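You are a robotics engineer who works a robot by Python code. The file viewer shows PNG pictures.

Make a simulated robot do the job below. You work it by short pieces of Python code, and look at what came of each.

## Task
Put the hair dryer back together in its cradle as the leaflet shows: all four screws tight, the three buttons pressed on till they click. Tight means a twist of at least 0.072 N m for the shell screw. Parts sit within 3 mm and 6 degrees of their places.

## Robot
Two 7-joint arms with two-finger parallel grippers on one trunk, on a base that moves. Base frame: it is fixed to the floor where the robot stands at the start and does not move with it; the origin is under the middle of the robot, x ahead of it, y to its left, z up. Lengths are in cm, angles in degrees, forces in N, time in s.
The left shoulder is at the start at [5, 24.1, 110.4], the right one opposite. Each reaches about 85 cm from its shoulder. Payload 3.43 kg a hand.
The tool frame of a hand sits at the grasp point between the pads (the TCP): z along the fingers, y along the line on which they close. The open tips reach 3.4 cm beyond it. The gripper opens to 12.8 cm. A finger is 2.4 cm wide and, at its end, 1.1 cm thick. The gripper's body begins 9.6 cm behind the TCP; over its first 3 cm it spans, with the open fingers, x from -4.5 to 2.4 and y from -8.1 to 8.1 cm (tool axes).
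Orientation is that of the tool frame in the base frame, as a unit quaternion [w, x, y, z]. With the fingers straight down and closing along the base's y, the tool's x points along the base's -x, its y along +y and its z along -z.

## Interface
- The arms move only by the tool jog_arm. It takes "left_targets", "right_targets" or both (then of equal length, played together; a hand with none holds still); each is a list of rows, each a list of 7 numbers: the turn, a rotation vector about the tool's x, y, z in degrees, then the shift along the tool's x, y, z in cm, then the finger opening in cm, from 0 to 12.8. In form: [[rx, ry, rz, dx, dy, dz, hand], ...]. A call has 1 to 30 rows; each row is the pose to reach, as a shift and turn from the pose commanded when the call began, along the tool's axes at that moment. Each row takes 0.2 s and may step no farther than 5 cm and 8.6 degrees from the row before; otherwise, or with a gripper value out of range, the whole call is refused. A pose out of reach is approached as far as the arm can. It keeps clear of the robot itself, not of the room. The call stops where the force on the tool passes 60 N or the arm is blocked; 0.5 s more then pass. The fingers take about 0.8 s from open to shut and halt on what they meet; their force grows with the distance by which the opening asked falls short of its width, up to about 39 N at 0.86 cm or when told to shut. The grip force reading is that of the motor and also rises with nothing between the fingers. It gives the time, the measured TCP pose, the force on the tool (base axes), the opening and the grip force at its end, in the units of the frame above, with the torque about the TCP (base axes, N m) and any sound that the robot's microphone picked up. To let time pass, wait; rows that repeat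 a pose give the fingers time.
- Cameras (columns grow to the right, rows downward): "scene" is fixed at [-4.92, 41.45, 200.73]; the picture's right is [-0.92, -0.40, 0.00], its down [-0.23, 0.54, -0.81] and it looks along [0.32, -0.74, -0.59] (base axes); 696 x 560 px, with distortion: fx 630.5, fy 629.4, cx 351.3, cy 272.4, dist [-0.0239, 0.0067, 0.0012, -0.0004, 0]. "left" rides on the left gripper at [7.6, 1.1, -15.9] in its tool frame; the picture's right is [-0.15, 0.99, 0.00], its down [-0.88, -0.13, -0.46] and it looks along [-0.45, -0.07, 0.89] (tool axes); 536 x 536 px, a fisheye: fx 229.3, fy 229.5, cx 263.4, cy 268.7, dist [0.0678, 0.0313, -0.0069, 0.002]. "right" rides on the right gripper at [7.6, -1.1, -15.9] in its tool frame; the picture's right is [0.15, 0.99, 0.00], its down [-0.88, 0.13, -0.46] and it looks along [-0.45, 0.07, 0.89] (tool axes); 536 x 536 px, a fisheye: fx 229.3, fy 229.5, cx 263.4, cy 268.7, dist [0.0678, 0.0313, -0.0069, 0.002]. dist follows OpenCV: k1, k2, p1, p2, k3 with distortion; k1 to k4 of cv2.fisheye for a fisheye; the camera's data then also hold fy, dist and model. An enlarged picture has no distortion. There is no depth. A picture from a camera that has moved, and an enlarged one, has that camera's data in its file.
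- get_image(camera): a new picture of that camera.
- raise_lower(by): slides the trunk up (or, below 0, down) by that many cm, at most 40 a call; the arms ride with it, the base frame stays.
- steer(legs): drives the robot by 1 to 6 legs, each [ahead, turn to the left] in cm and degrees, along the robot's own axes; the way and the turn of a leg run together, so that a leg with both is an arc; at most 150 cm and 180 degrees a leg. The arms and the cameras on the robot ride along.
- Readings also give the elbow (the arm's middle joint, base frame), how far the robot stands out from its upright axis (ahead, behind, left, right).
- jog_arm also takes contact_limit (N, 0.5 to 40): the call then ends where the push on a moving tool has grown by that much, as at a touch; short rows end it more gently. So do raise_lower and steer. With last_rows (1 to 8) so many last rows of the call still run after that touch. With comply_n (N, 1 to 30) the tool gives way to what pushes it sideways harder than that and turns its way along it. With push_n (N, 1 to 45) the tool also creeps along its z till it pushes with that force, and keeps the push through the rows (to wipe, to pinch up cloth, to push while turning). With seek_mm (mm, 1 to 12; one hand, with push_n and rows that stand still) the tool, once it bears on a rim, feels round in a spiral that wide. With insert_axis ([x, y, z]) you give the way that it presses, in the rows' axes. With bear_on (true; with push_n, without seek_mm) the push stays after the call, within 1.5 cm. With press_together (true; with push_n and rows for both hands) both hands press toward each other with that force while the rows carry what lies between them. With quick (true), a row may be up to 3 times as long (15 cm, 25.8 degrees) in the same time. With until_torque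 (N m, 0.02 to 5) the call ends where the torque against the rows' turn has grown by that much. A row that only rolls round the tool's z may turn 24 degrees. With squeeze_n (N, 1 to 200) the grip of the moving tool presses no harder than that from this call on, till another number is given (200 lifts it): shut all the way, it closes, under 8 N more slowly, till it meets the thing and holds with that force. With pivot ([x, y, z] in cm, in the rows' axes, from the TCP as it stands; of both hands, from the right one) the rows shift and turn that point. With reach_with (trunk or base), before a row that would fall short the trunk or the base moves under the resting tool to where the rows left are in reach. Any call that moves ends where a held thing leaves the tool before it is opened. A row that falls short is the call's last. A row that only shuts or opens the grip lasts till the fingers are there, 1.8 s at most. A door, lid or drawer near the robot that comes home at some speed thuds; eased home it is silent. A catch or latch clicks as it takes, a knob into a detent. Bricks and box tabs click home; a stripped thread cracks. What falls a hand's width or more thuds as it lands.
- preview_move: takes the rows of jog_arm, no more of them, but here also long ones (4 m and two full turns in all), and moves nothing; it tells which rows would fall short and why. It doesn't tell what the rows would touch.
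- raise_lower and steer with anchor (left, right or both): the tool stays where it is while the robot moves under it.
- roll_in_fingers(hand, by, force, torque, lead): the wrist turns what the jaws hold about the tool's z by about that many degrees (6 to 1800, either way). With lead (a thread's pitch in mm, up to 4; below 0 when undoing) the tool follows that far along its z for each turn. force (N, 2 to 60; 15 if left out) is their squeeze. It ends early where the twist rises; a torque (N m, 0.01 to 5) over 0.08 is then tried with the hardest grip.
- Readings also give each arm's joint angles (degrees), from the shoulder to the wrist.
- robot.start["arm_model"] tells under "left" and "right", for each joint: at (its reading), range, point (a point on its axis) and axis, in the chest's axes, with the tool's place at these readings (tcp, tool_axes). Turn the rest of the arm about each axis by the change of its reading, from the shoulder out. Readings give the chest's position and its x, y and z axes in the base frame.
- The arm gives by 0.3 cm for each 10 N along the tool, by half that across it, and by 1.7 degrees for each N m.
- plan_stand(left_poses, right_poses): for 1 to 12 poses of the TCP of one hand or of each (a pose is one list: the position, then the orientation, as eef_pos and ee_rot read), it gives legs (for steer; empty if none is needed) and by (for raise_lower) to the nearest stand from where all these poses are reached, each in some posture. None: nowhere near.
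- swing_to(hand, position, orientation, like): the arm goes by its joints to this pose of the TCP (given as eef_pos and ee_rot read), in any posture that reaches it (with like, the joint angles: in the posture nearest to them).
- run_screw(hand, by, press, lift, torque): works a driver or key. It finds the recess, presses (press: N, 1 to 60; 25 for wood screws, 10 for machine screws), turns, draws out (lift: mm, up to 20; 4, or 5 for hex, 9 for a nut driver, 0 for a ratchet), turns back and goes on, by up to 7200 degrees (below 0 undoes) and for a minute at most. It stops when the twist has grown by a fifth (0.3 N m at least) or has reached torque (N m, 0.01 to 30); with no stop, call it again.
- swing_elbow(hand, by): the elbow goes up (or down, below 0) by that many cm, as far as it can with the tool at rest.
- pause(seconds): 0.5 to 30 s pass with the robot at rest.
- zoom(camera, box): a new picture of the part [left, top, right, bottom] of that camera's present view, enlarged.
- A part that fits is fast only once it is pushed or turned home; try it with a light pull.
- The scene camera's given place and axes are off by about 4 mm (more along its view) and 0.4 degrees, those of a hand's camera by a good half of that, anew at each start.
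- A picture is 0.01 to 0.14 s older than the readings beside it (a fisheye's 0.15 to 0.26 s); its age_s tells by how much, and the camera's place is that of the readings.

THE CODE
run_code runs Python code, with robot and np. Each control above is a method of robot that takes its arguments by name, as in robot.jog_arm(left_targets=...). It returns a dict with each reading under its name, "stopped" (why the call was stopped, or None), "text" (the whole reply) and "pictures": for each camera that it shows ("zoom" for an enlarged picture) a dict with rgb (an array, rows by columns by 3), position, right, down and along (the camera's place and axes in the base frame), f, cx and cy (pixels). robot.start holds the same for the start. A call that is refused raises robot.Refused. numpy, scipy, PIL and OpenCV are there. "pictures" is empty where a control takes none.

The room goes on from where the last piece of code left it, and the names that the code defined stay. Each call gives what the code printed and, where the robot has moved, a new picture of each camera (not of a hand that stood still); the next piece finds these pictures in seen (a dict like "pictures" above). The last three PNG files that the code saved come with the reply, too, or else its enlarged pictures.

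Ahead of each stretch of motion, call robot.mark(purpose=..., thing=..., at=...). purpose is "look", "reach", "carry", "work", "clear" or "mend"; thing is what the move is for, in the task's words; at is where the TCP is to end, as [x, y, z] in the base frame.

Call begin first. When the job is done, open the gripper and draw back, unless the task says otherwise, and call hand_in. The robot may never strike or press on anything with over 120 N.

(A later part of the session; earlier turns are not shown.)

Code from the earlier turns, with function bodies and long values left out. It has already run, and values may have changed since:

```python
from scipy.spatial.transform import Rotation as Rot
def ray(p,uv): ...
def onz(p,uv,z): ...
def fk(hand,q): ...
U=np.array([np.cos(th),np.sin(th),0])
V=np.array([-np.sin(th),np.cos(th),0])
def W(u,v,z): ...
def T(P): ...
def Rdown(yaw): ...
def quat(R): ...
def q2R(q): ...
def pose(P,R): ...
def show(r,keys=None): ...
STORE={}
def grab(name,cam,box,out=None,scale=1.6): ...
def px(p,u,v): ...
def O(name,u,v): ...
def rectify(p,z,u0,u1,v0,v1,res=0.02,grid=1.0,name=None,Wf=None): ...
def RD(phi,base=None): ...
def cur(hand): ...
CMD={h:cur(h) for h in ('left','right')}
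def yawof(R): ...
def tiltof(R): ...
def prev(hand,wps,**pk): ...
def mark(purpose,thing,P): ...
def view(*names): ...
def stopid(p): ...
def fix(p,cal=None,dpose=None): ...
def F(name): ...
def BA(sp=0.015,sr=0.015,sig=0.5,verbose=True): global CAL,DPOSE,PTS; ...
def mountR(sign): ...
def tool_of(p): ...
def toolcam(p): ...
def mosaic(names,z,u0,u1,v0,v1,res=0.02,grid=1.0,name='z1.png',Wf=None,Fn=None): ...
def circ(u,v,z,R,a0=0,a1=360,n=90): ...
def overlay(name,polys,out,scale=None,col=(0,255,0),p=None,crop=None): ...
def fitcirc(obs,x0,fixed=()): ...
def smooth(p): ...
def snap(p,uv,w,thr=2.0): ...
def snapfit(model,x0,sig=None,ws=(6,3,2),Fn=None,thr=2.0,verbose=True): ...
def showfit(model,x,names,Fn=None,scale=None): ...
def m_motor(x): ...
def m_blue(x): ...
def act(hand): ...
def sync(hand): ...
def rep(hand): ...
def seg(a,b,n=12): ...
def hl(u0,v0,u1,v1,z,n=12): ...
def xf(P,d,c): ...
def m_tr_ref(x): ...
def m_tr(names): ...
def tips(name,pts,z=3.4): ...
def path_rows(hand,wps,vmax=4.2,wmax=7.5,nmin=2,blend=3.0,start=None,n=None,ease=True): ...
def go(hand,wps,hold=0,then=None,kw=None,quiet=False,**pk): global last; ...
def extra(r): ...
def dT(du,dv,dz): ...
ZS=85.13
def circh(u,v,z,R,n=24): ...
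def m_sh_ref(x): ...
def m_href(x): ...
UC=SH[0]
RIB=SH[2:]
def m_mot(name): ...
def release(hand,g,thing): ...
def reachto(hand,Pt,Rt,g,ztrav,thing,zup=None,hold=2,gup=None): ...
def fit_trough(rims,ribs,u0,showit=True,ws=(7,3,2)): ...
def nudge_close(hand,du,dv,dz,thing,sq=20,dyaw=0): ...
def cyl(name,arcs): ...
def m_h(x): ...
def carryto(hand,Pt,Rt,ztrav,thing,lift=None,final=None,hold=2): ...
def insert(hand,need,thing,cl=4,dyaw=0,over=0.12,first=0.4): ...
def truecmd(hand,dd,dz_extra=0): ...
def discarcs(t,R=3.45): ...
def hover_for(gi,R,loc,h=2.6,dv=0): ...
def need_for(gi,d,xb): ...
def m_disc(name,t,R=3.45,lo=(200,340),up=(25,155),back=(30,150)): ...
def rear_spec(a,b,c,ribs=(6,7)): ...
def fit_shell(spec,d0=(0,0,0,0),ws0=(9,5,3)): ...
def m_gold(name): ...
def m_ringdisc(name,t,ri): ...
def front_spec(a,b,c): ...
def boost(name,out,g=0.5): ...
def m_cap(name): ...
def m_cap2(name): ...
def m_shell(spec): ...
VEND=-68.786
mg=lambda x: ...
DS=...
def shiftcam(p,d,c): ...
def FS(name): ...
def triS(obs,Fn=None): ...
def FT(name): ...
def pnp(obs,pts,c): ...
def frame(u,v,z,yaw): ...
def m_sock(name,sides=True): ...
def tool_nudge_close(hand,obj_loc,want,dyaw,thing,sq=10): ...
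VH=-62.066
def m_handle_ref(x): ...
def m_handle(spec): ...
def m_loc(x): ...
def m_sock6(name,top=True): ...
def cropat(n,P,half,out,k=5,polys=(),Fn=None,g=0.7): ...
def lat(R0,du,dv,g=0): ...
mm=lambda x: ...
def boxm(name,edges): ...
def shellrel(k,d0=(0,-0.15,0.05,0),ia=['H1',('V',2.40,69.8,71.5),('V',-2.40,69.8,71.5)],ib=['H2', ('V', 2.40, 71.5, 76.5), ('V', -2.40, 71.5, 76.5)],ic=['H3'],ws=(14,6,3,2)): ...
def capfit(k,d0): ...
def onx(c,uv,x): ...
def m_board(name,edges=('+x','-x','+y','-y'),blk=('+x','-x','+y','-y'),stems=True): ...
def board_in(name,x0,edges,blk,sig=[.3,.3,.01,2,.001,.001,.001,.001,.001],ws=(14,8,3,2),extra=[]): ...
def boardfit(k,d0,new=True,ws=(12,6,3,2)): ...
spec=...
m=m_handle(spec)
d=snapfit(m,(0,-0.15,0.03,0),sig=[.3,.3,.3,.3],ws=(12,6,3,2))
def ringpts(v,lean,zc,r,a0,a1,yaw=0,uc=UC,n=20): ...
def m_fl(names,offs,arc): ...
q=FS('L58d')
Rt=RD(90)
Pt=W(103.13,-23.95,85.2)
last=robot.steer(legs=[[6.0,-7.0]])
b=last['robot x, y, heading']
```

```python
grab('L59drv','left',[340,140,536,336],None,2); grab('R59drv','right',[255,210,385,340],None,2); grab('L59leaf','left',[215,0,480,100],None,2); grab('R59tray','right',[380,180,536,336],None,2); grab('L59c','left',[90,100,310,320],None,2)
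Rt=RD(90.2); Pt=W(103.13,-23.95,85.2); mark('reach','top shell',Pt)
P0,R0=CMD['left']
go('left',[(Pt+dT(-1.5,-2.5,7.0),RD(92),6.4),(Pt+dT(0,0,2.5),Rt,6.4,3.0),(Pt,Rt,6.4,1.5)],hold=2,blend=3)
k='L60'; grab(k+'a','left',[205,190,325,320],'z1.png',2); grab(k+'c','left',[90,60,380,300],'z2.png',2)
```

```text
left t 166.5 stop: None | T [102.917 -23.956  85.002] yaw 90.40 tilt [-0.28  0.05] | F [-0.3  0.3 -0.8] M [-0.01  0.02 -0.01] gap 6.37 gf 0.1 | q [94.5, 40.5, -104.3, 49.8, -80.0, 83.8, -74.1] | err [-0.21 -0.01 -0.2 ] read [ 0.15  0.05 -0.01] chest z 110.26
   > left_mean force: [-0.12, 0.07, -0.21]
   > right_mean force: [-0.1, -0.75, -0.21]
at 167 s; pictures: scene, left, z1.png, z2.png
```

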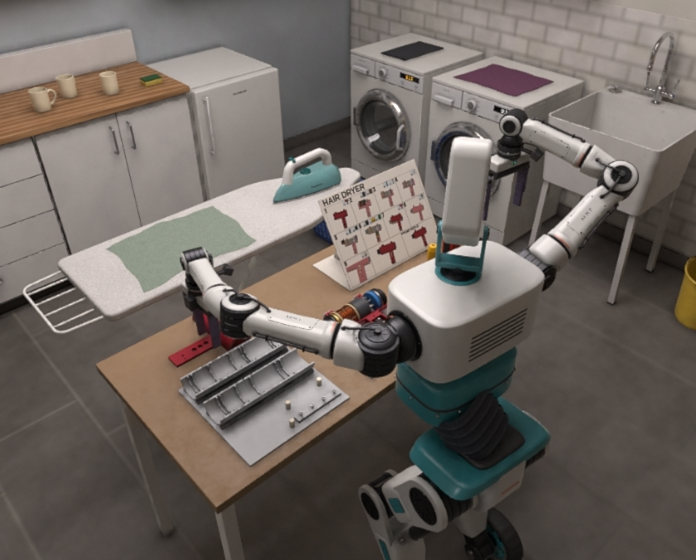

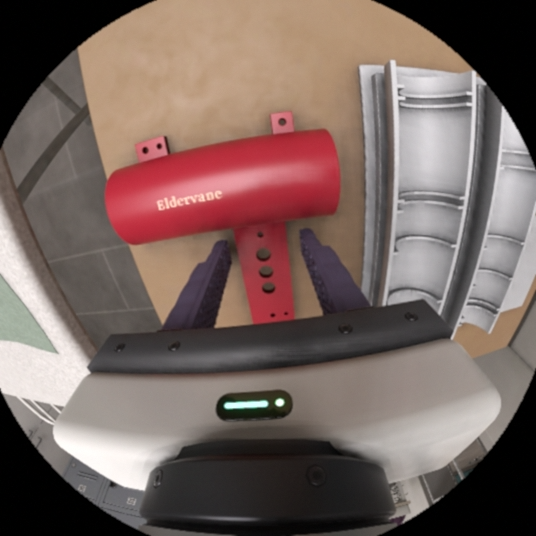

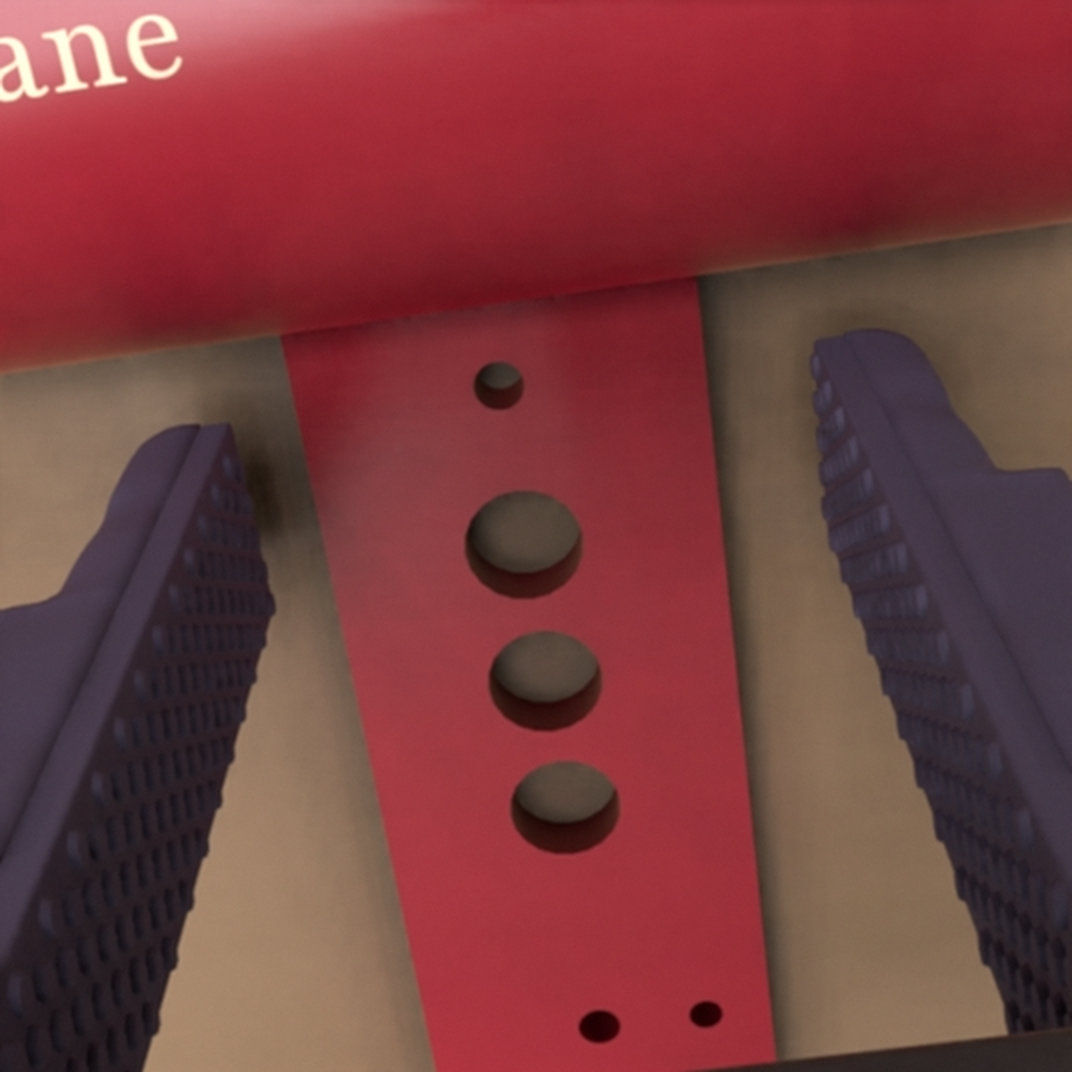

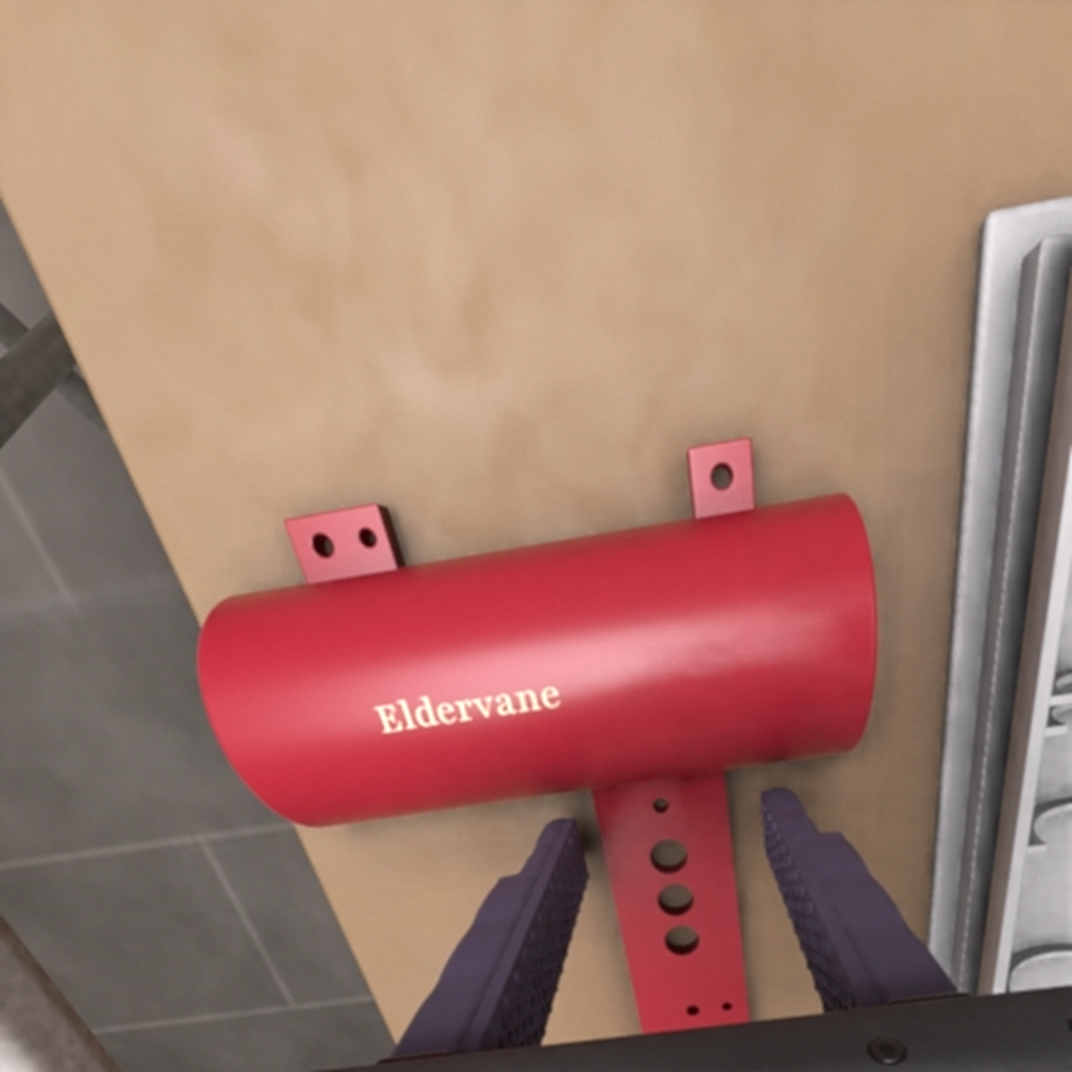

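```python
grab('L60d','left',[255,95,315,155],None,2); grab('L60e','left',[120,115,185,180],None,2)
ZT=ZS+0.8
TH={'H1':(66.647,-62.064,0),'H2':(76.162,-62.068,0),'H3':(85.666,-65.267,0),'H4':(85.66,-53.255,0),'P1':(66.64,-63.585,1),'P4':(85.68,-54.654,1),'B1':(74.10,-62.066,2),'B2':(72.2,-62.066,2),'B3':(70.3,-62.066,2)}
REF=np.array([76.162,-62.068,ZT])
def topxf(x):
    Rr=Rot.from_euler('zxy',[x[3],x[4],x[5]],degrees=True).as_matrix() if False else (Rot.from_euler('z',x[3],degrees=True)*Rot.from_rotvec(np.radians([x[4],x[5],0]))).as_matrix()
    def f(Q):
        Q=(np.atleast_2d(Q)-REF)@Rr.T+np.array(x[:3]); return Q[:,:1]*U+Q[:,1:2]*V+Q[:,2:]*np.array([0,0,1.])
    return f
def circT(u,v,z,r,n=24):
    a=np.linspace(0,2*np.pi,n); return np.c_[u+r*np.cos(a),v+r*np.sin(a),np.full(n,z)]
RAD=[0.285,0.225,0.72]
def m_top(spec,free=False):
    def m(x):
        f=topxf(x); rad=x[6:9] if len(x)>6 else RAD; L=[]
        for n,items in spec.items():
            for it in items:
                if isinstance(it,str):
                    u,v,k=TH[it]
                    if len(x)>9 and it[0]=='B': u=u+x[9]
                    L.append((n,f(circT(u,v,ZT,rad[k]))))
                else: L.append((n,f(np.linspace([it[2],VH+it[1],ZT],[it[3],VH+it[1],ZT],12))))
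        return L
    return m
spec={'L60a':['H2','B1','B2','B3','H1','P1',('V',2.4,67,76),('V',-2.4,67,76)],'L60d':['H3'],'L60e':['H4','P4']}
mt=m_top(spec)
print(T(onz(F('L60a'),px(STORE['L60a'],499,386),81.19)),T(onz(F('L60a'),px(STORE['L60a'],600,1027),81.19)),T(onz(F('L60c'),px(STORE['L60c'],722,476),81.19)),T(onz(F('L60c'),px(STORE['L60c'],323,545),81.19)))
xt=snapfit(mt,[103.1,-24.6,81.15,-89.7,0,0,0.285,0.225,0.72,0],sig=[.3,.3,.3,1,.2,.2,.05,.05,.05,.1],ws=(12,6,3,2))
showfit(mt,xt,['L60a','L60d','L60e'])
```

```text
[103.035 -24.75   81.19 ] [103.011 -15.329  81.19 ] [ 99.887 -34.195  81.19 ] [111.788 -34.184  81.19 ]
fit [103.059 -24.661  80.911 -89.817   1.194   0.275   0.281   0.23    0.715   0.006] | per edge (n,mean,sd): 24/-0.3/0.1 24/-0.1/0.2 24/-0.0/0.1 24/0.0/0.1 24/0.2/0.3 24/0.5/0.7 12/0.1/0.1 12/-0.7/0.3 19/-0.0/0.8 13/0.3/0.9 9/-0.3/0.4
at 167 s; pictures: z1.png, z2.png, z3.png
```

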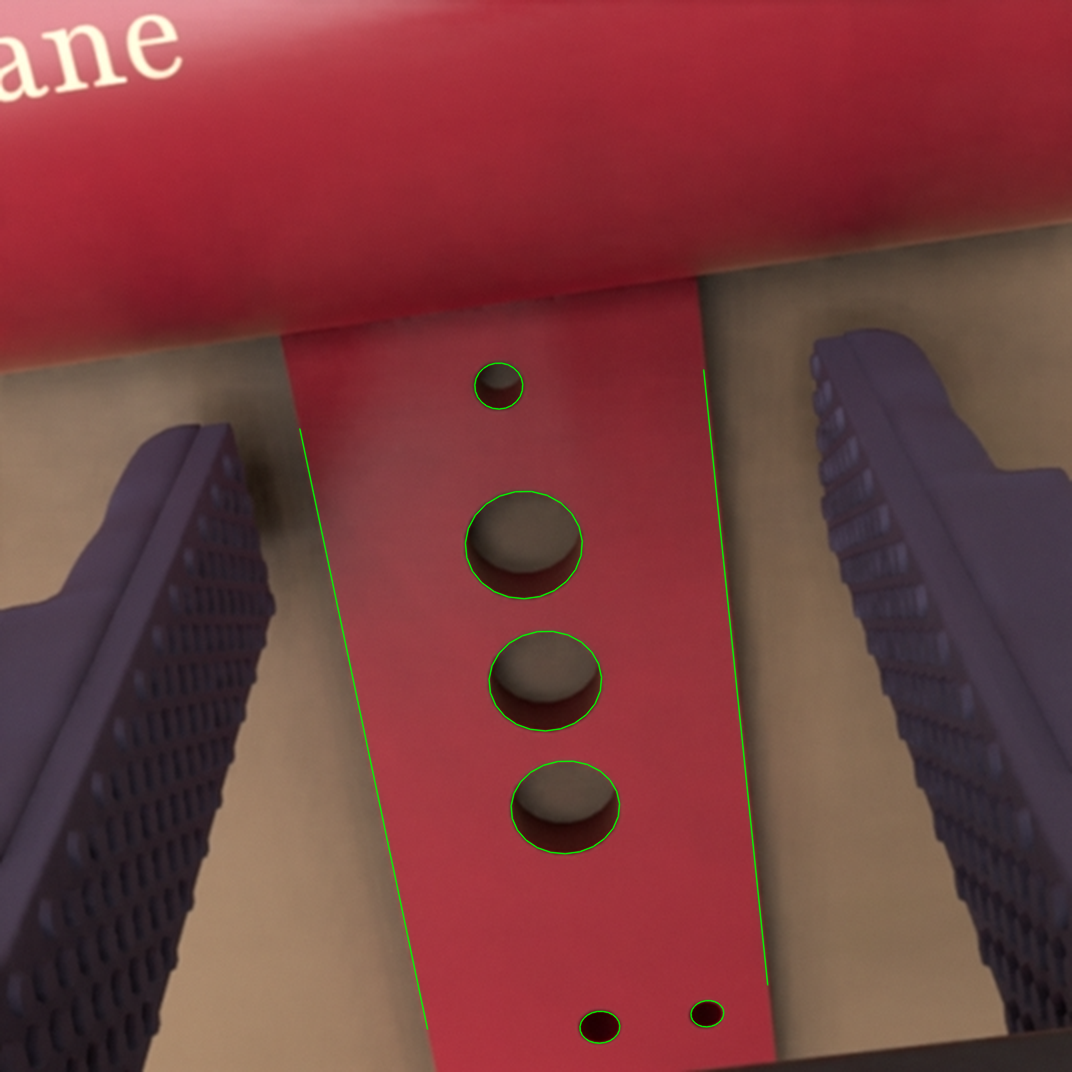

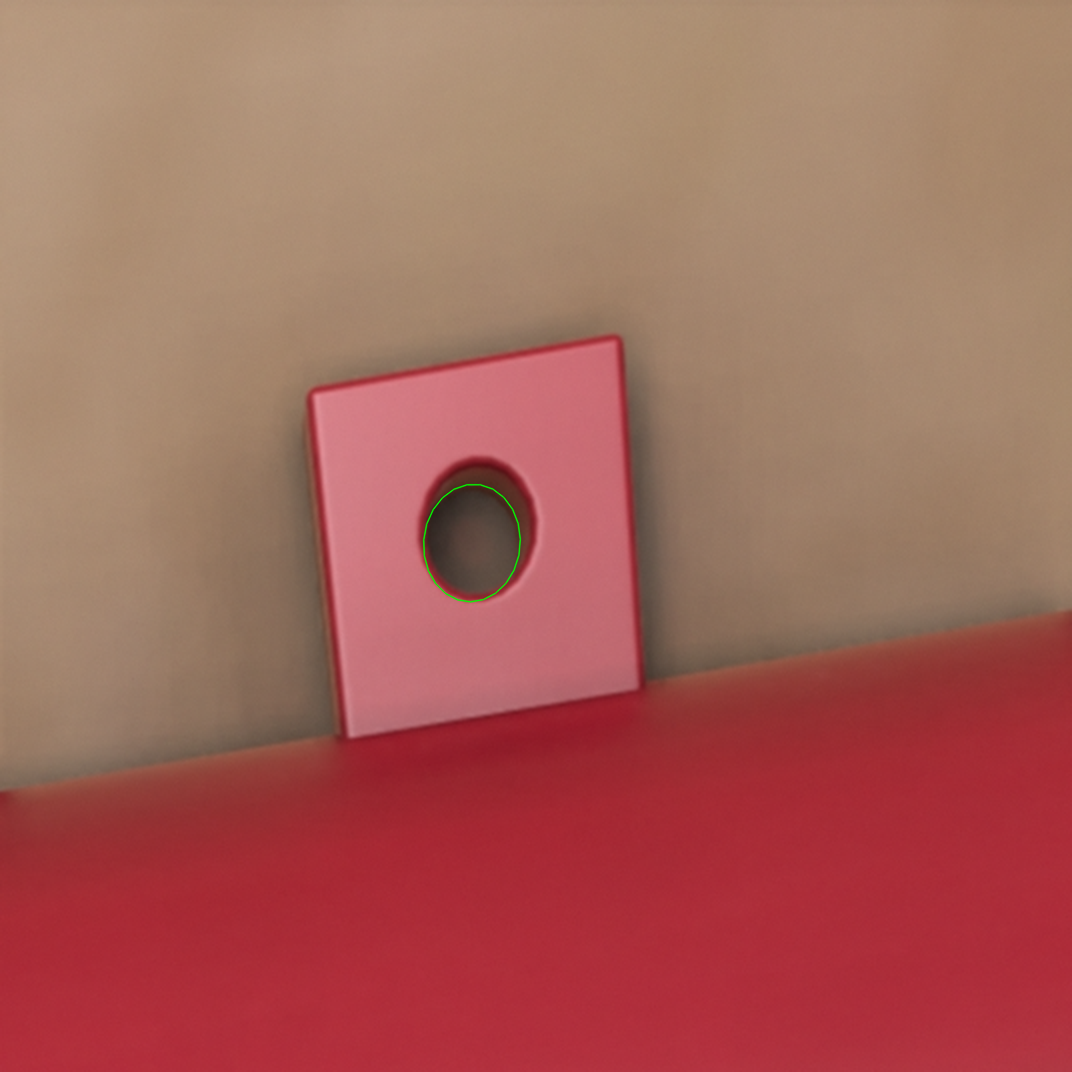

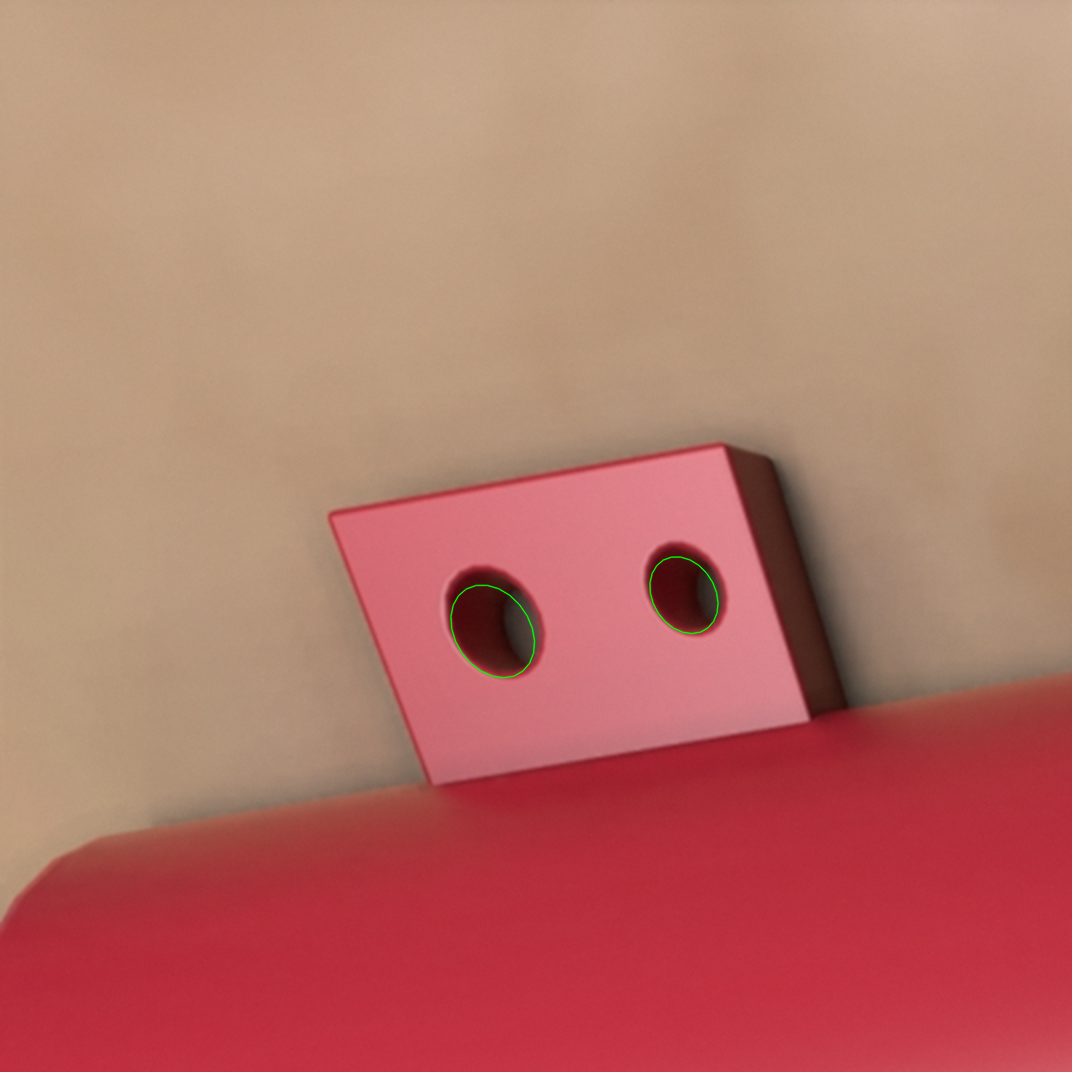

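```python
TH['H3']=TH['H3'][:2]+(3,); TH['H4']=TH['H4'][:2]+(3,); TH['P4']=TH['P4'][:2]+(4,)
RAD=[0.285,0.23,0.715,0.335,0.28]
def m_top(spec):
    def m(x):
        f=topxf(x); rad=x[6:11] if len(x)>6 else RAD; L=[]
        for n,items in spec.items():
            for it in items:
                if isinstance(it,str):
                    u,v,k=TH[it]; L.append((n,f(circT(u,v,ZT,rad[k]))))
                else: L.append((n,f(np.linspace([it[2],VH+it[1],ZT],[it[3],VH+it[1],ZT],12))))
        return L
    return m
mt=m_top(spec)
xt=snapfit(mt,[103.06,-24.7,81.0,-89.85,0,0]+RAD,sig=[.3,.3,.3,1,.01,.01,.05,.05,.05,.01,.01],ws=(6,4,3,2))
xt2=snapfit(mt,xt,sig=[.3,.3,.3,1,2,2,.05,.05,.05,.05,.05],ws=(3,2))
showfit(mt,xt2,['L60a','L60d','L60e'])
P,R=tool_of(STORE['L60a']); print('loc H2',R.T@(W(*xt[:3])-P),R.T@(W(*xt2[:3])-P), yawof(R))
```

```text
fit [103.052 -24.698  80.993 -89.884   0.003  -0.007   0.283   0.217   0.715   0.338   0.274] | per edge (n,mean,sd): 24/-0.1/0.3 24/-0.1/0.2 24/0.0/0.1 24/0.0/0.1 24/0.2/0.1 24/-0.0/0.6 12/0.1/0.1 12/-0.3/0.1 24/-0.1/0.1 24/0.3/0.7 24/0.1/0.7
fit [103.051 -24.697  80.992 -89.888   0.034  -0.024   0.283   0.216   0.715   0.338   0.272] | per edge (n,mean,sd): 24/-0.1/0.3 24/-0.1/0.2 24/0.0/0.1 24/0.0/0.1 24/0.2/0.1 24/-0.0/0.5 12/0.1/0.1 12/-0.3/0.1 24/-0.1/0.2 24/0.3/0.5 24/-0.0/0.7
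loc H2 [ 0.746 -0.149  4.008] [ 0.746 -0.149  4.008] 90.40170472463419
at 167 s; pictures: z1.png, z2.png, z3.png
```

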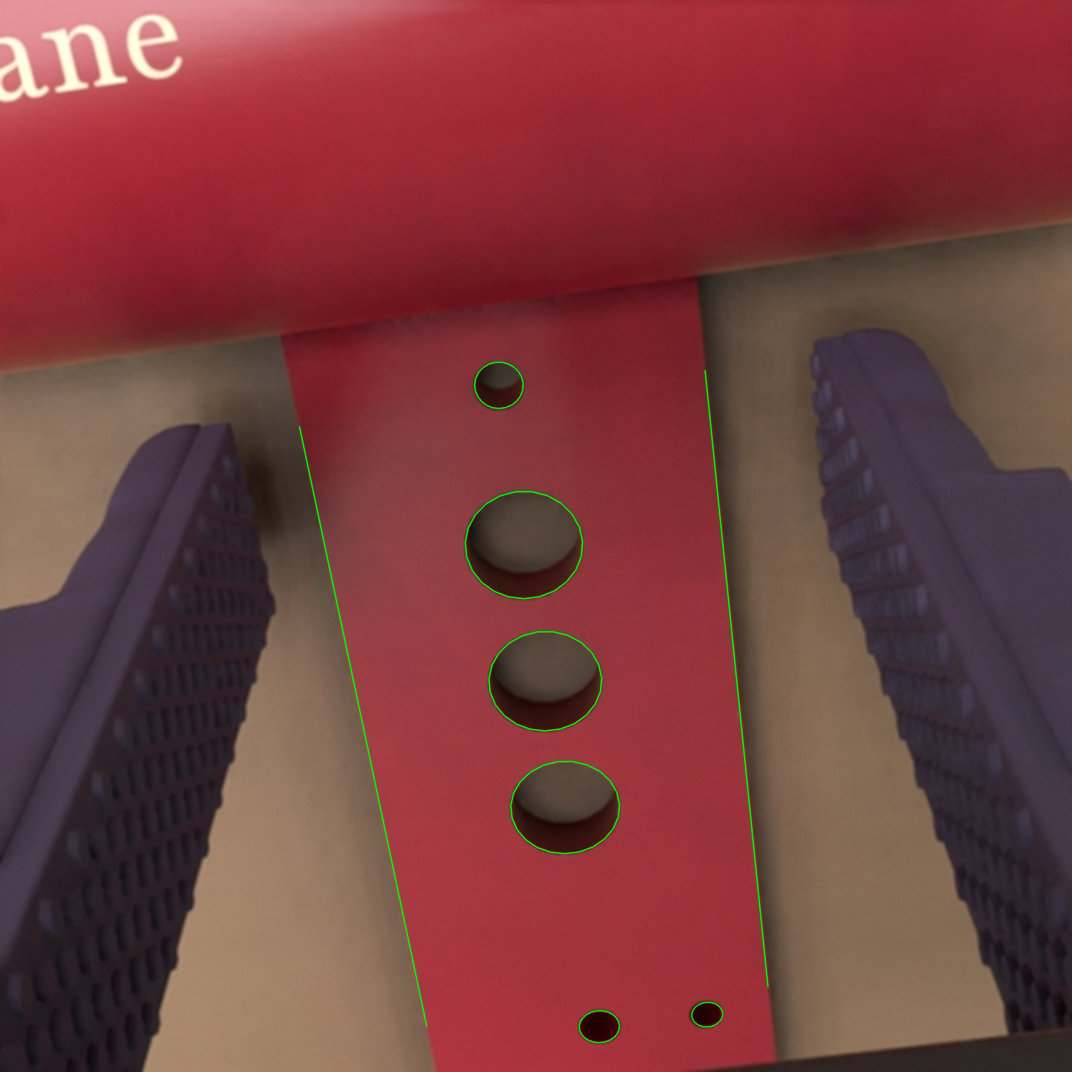

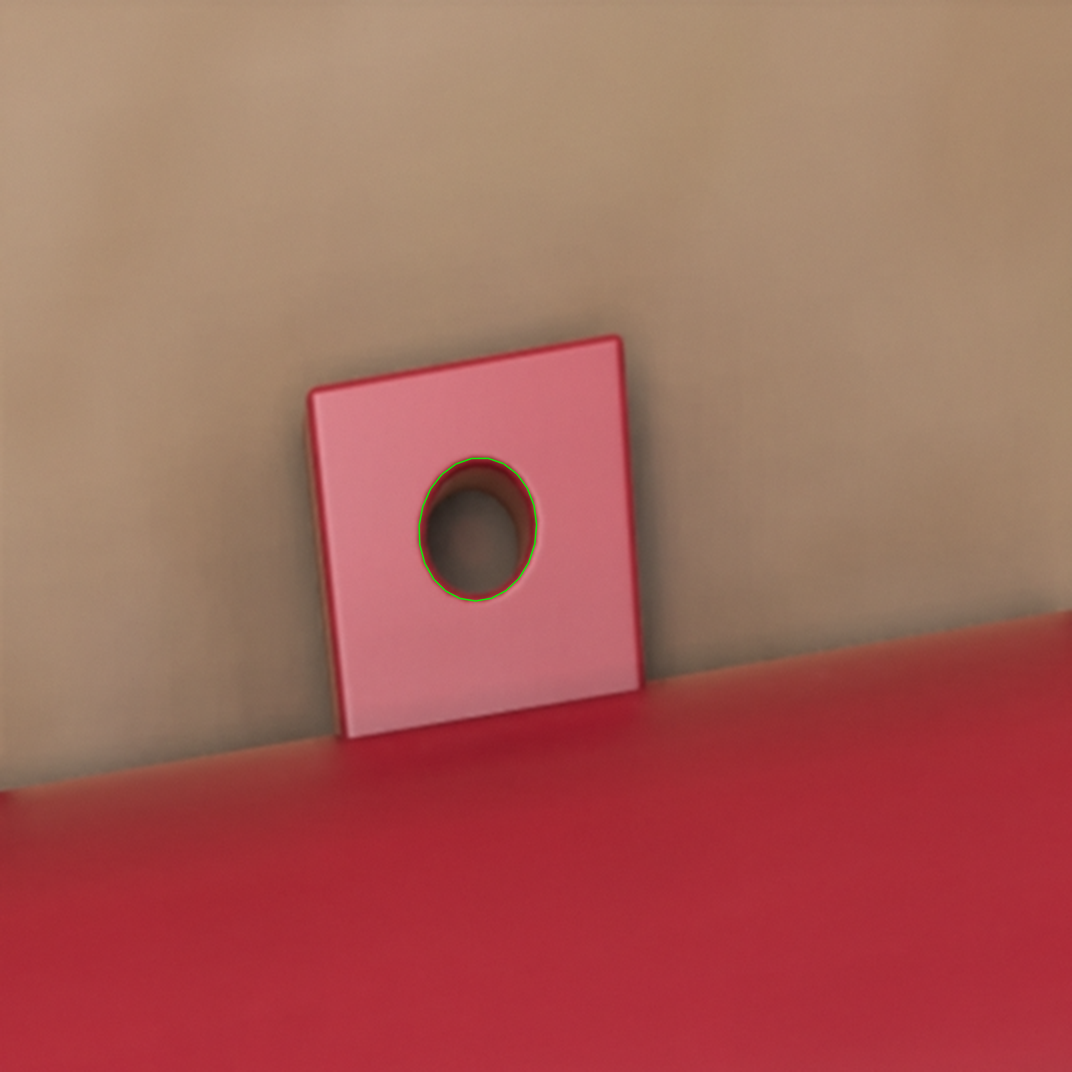

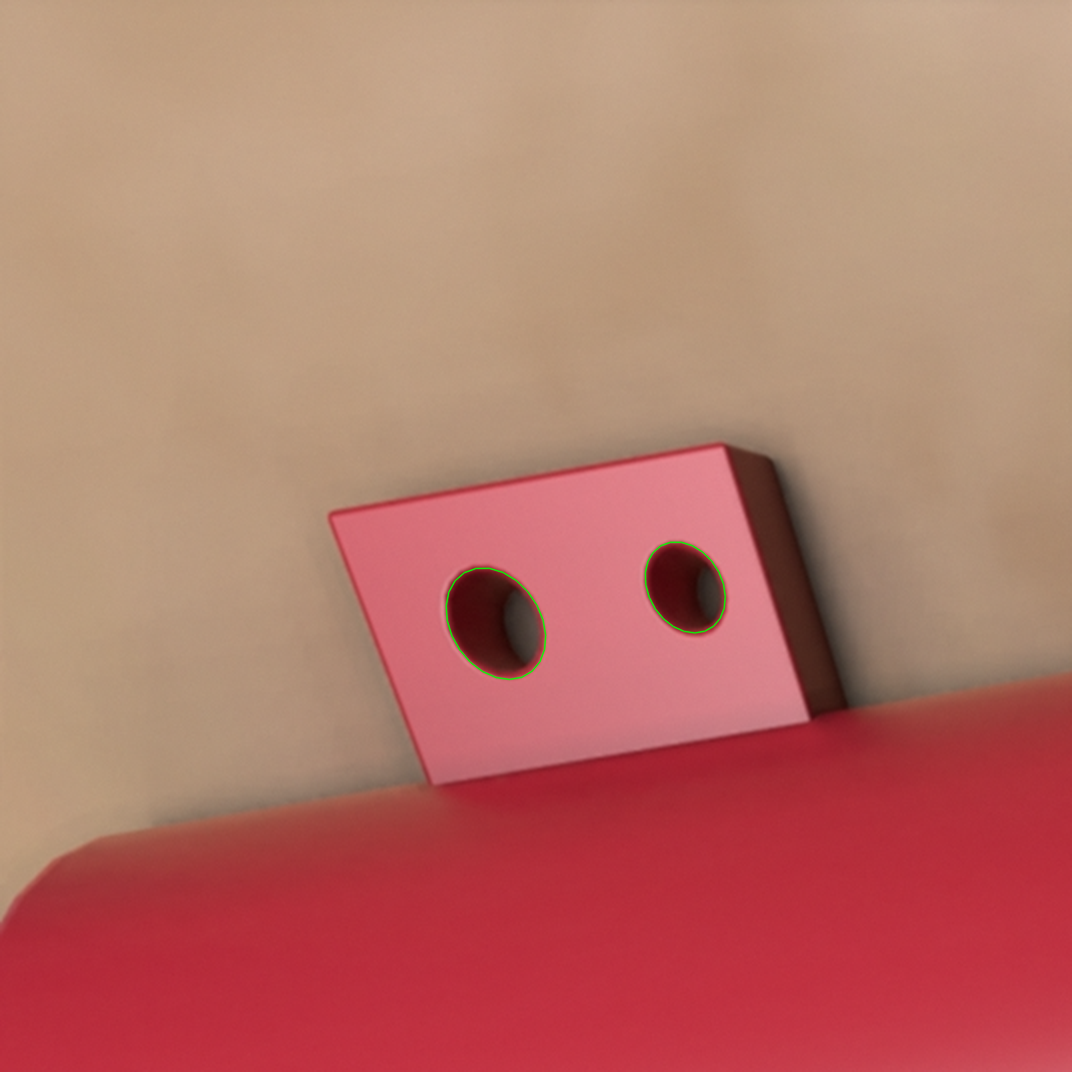

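```python
RAD=[0.283,0.217,0.715,0.338,0.274]
locH=R.T@(W(*xt[:3])-P)
tool_nudge_close('left',locH,[0.55,0.13,2.80],-0.28,'top shell',sq=30)
def topfit(k,x0,sig=[.3,.3,.3,1,1,1],ws=(12,6,3,2),new=True,show=True):
    if new: grab(k+'a','left',[205,195,325,325],None,2); grab(k+'d','left',[252,90,312,150],None,2); grab(k+'e','left',[112,112,177,177],None,2)
    spec={k+'a':['H2','B1','B2','B3'],k+'d':['H3'],k+'e':['H4','P4']}
    mt=m_top(spec); x=snapfit(mt,x0,sig=sig,ws=ws)
    if show: showfit(mt,x,[k+'a',k+'d',k+'e'])
    return x
xt3=topfit('L61',xt[:6])
P,R=tool_of(STORE['L61a']); print('loc H2',R.T@(W(*xt3[:3])-P),yawof(R)-xt3[3]-180)
```

```text
left t 168.9 stop: None | T [103.414 -24.053  83.892] yaw 89.92 tilt [-0.39  0.07] | F [-0.3 -0.  -0.3] M [ 0.01 -0.01 -0.01] gap 4.75 gf 27.2 | q [93.0, 39.3, -104.2, 47.6, -80.0, 82.9, -75.4] | err [0.22 0.1  0.1 ] read [-0.14  0.01  0.03] chest z 110.26
   > left_mean force: [0.14, -0.17, 0.07]
   > right_mean force: [0.06, -0.17, 0.15]
fit [103.262 -24.734  81.071 -90.061  -0.116  -0.016] | per edge (n,mean,sd): 24/-0.1/0.3 24/-0.1/0.1 24/-0.0/0.1 24/0.0/0.1 24/-0.1/0.2 24/0.3/0.5 24/0.2/0.5
loc H2 [0.685 0.132 2.821] -0.01568511155025476
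at 169 s; pictures: scene, left, z1.png, z2.png, z3.png
```

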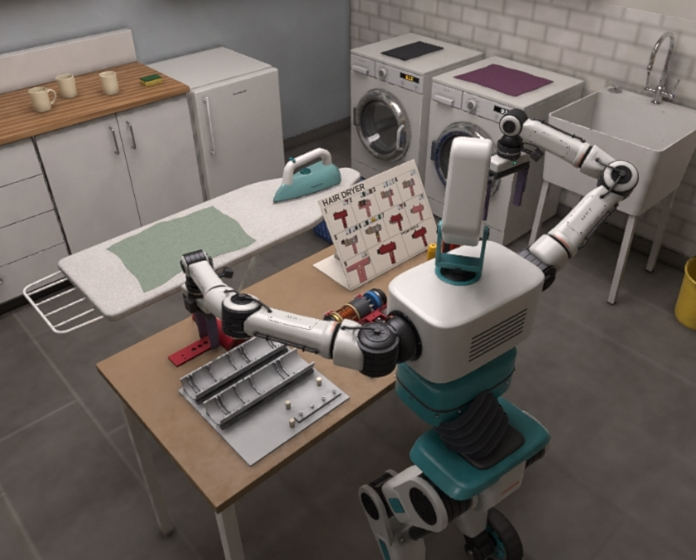

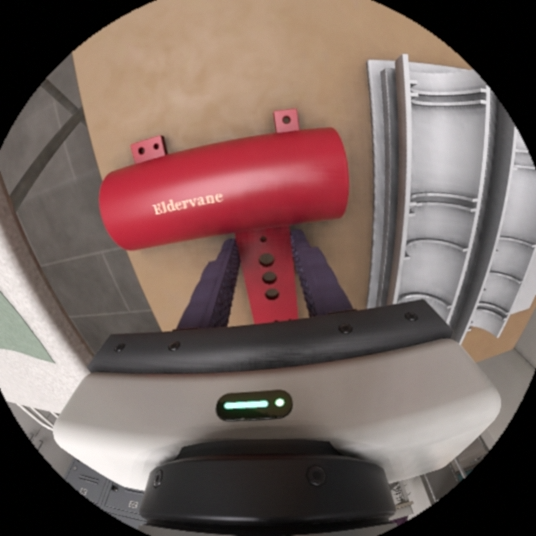

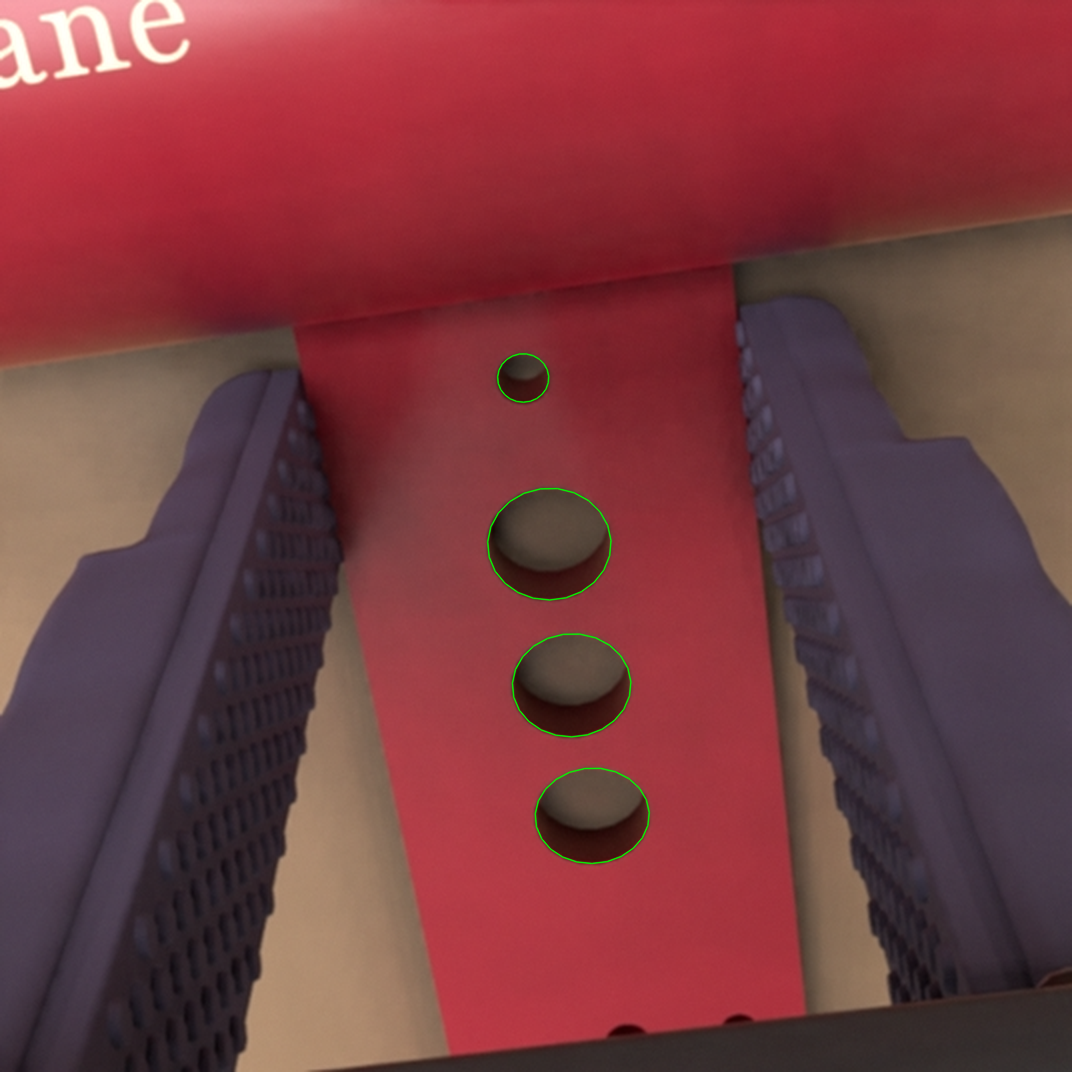

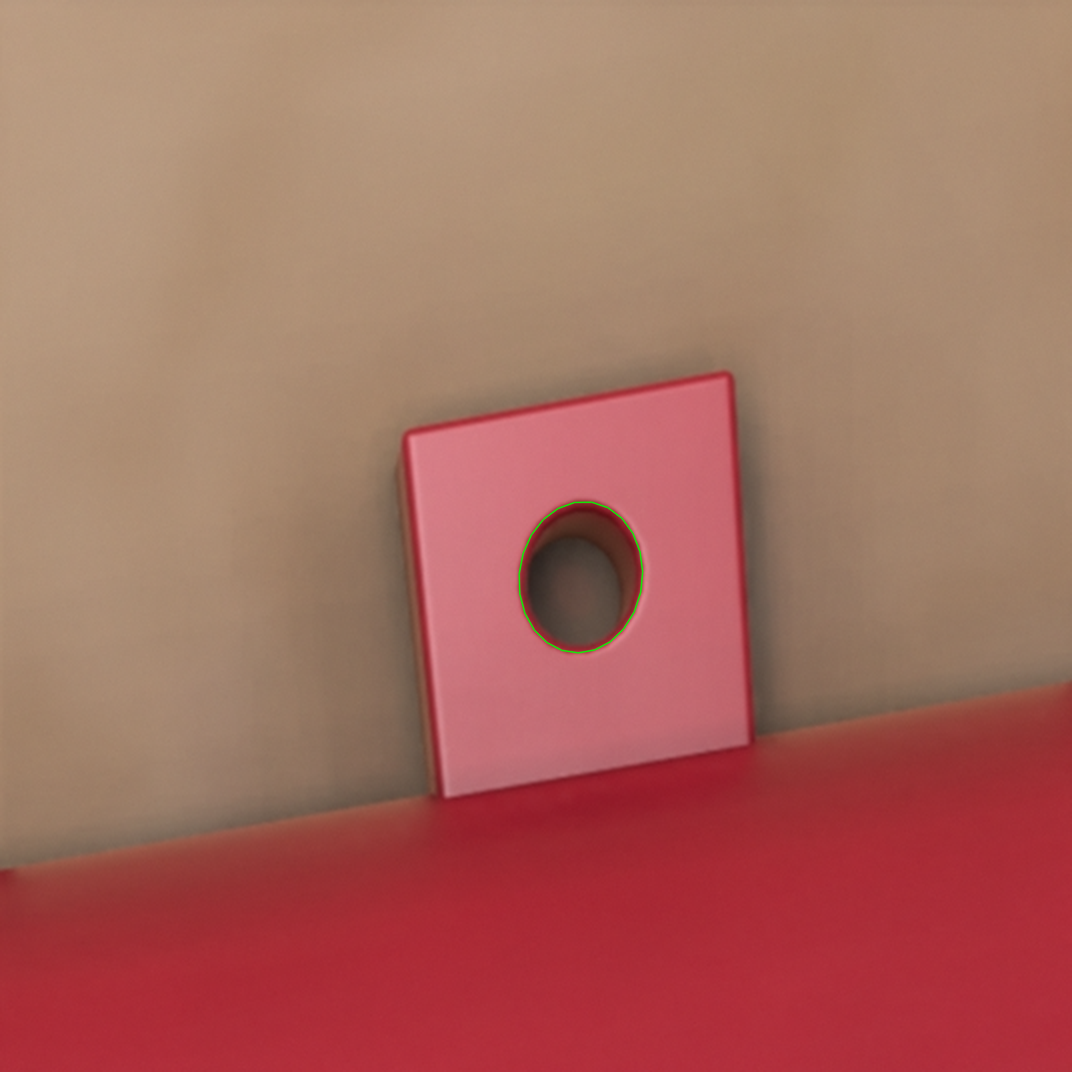

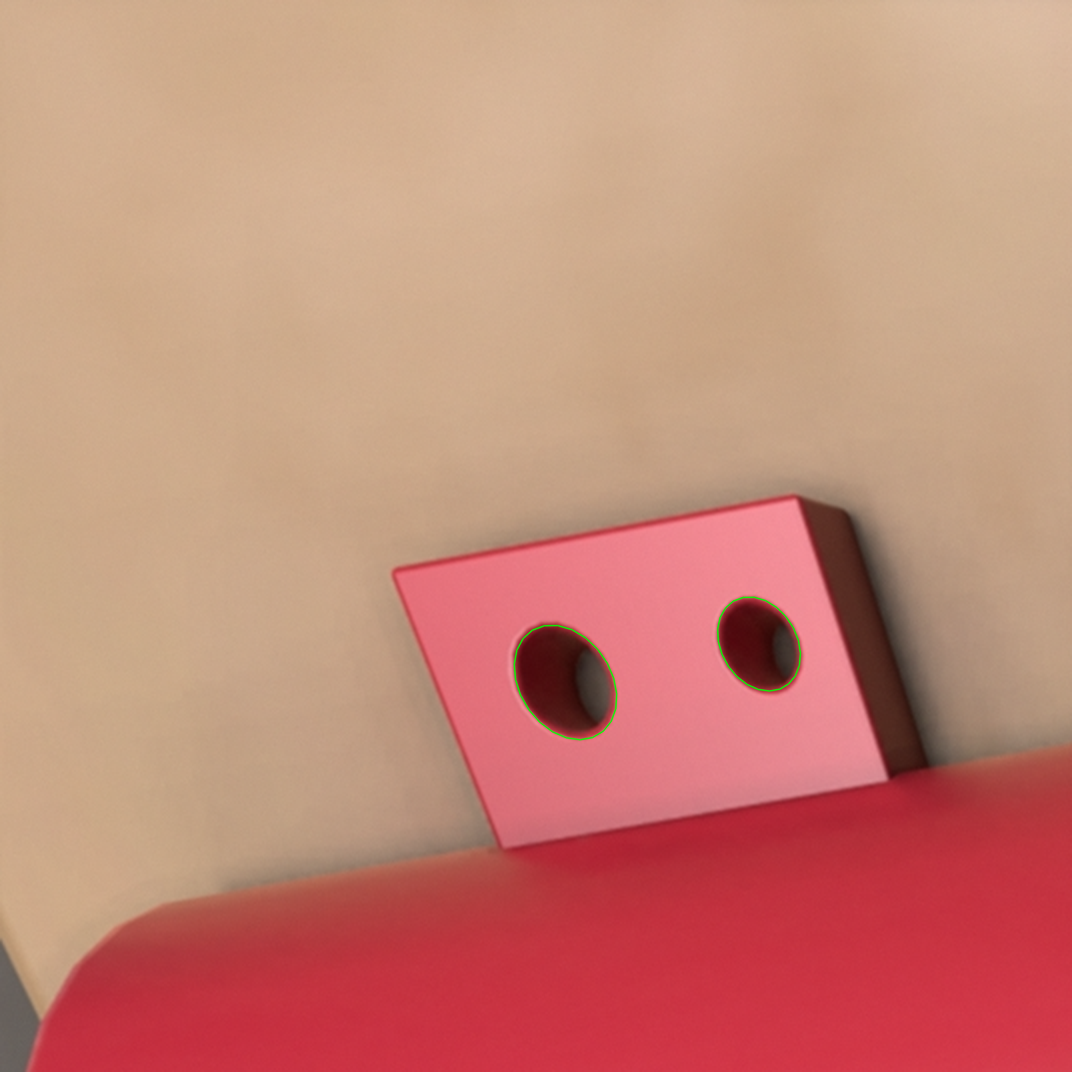

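```python
Mt=np.c_[U,V,[0,0,1.]]   # table axes in base
def shell_R(x): return Mt@(Rot.from_euler('z',x[3],degrees=True)*Rot.from_rotvec(np.radians([x[4],x[5],0]))).as_matrix()
Rloc=R.T@shell_R(xt3); locH=R.T@(W(*xt3[:3])-P)
Rt=shell_R([0,0,0,0.05,0,0])@Rloc.T; print(yawof(Rt),tiltof(Rt))
Pt=W(76.162,-62.068-0.17,85.83+2.1)-Rt@locH; print(T(Pt))
sync('left'); P0,R0=CMD['left']; mark('carry','top shell',Pt)
a=P0.copy(); a[2]=94.6; b=Pt.copy(); b[2]=94.6
wps=[(P0+dT(0,0,1.2),R0,0,1.5),(a,R0,0,3.5),(b+dT(1.5,2,0),Rt,0,3.8),(Pt+dT(0,0,2.2),Rt,0,2.5),(Pt,Rt,0,1.2)]
r=prev('left',wps,blend=2.5)
go('left',wps,hold=2,blend=2.5)
grab('L62c','left',[90,60,380,300],'z1.png',2)
```

```text
180.03446786597544 [-0.083 -0.274]
[ 75.481 -62.093  90.752]
21 every row is in reach
left t 173.6 stop: None | T [ 75.441 -62.095  90.632] yaw 180.22 tilt [ 0.17 -0.31] | F [ 0.4 -0.5 -0.4] M [-0.03  0.01 -0.03] gap 4.74 gf 26.8 | q [110.2, 11.5, -103.7, 104.4, -73.0, 76.1, 96.0] | err [-0.04 -0.   -0.12] read [-0.22 -0.16 -0.04] chest z 110.45
   > left_mean force: [-0.17, -0.23, -0.98]
   > right_mean force: [0.32, -0.01, 0.17]
at 174 s; pictures: scene, left, z1.png
```

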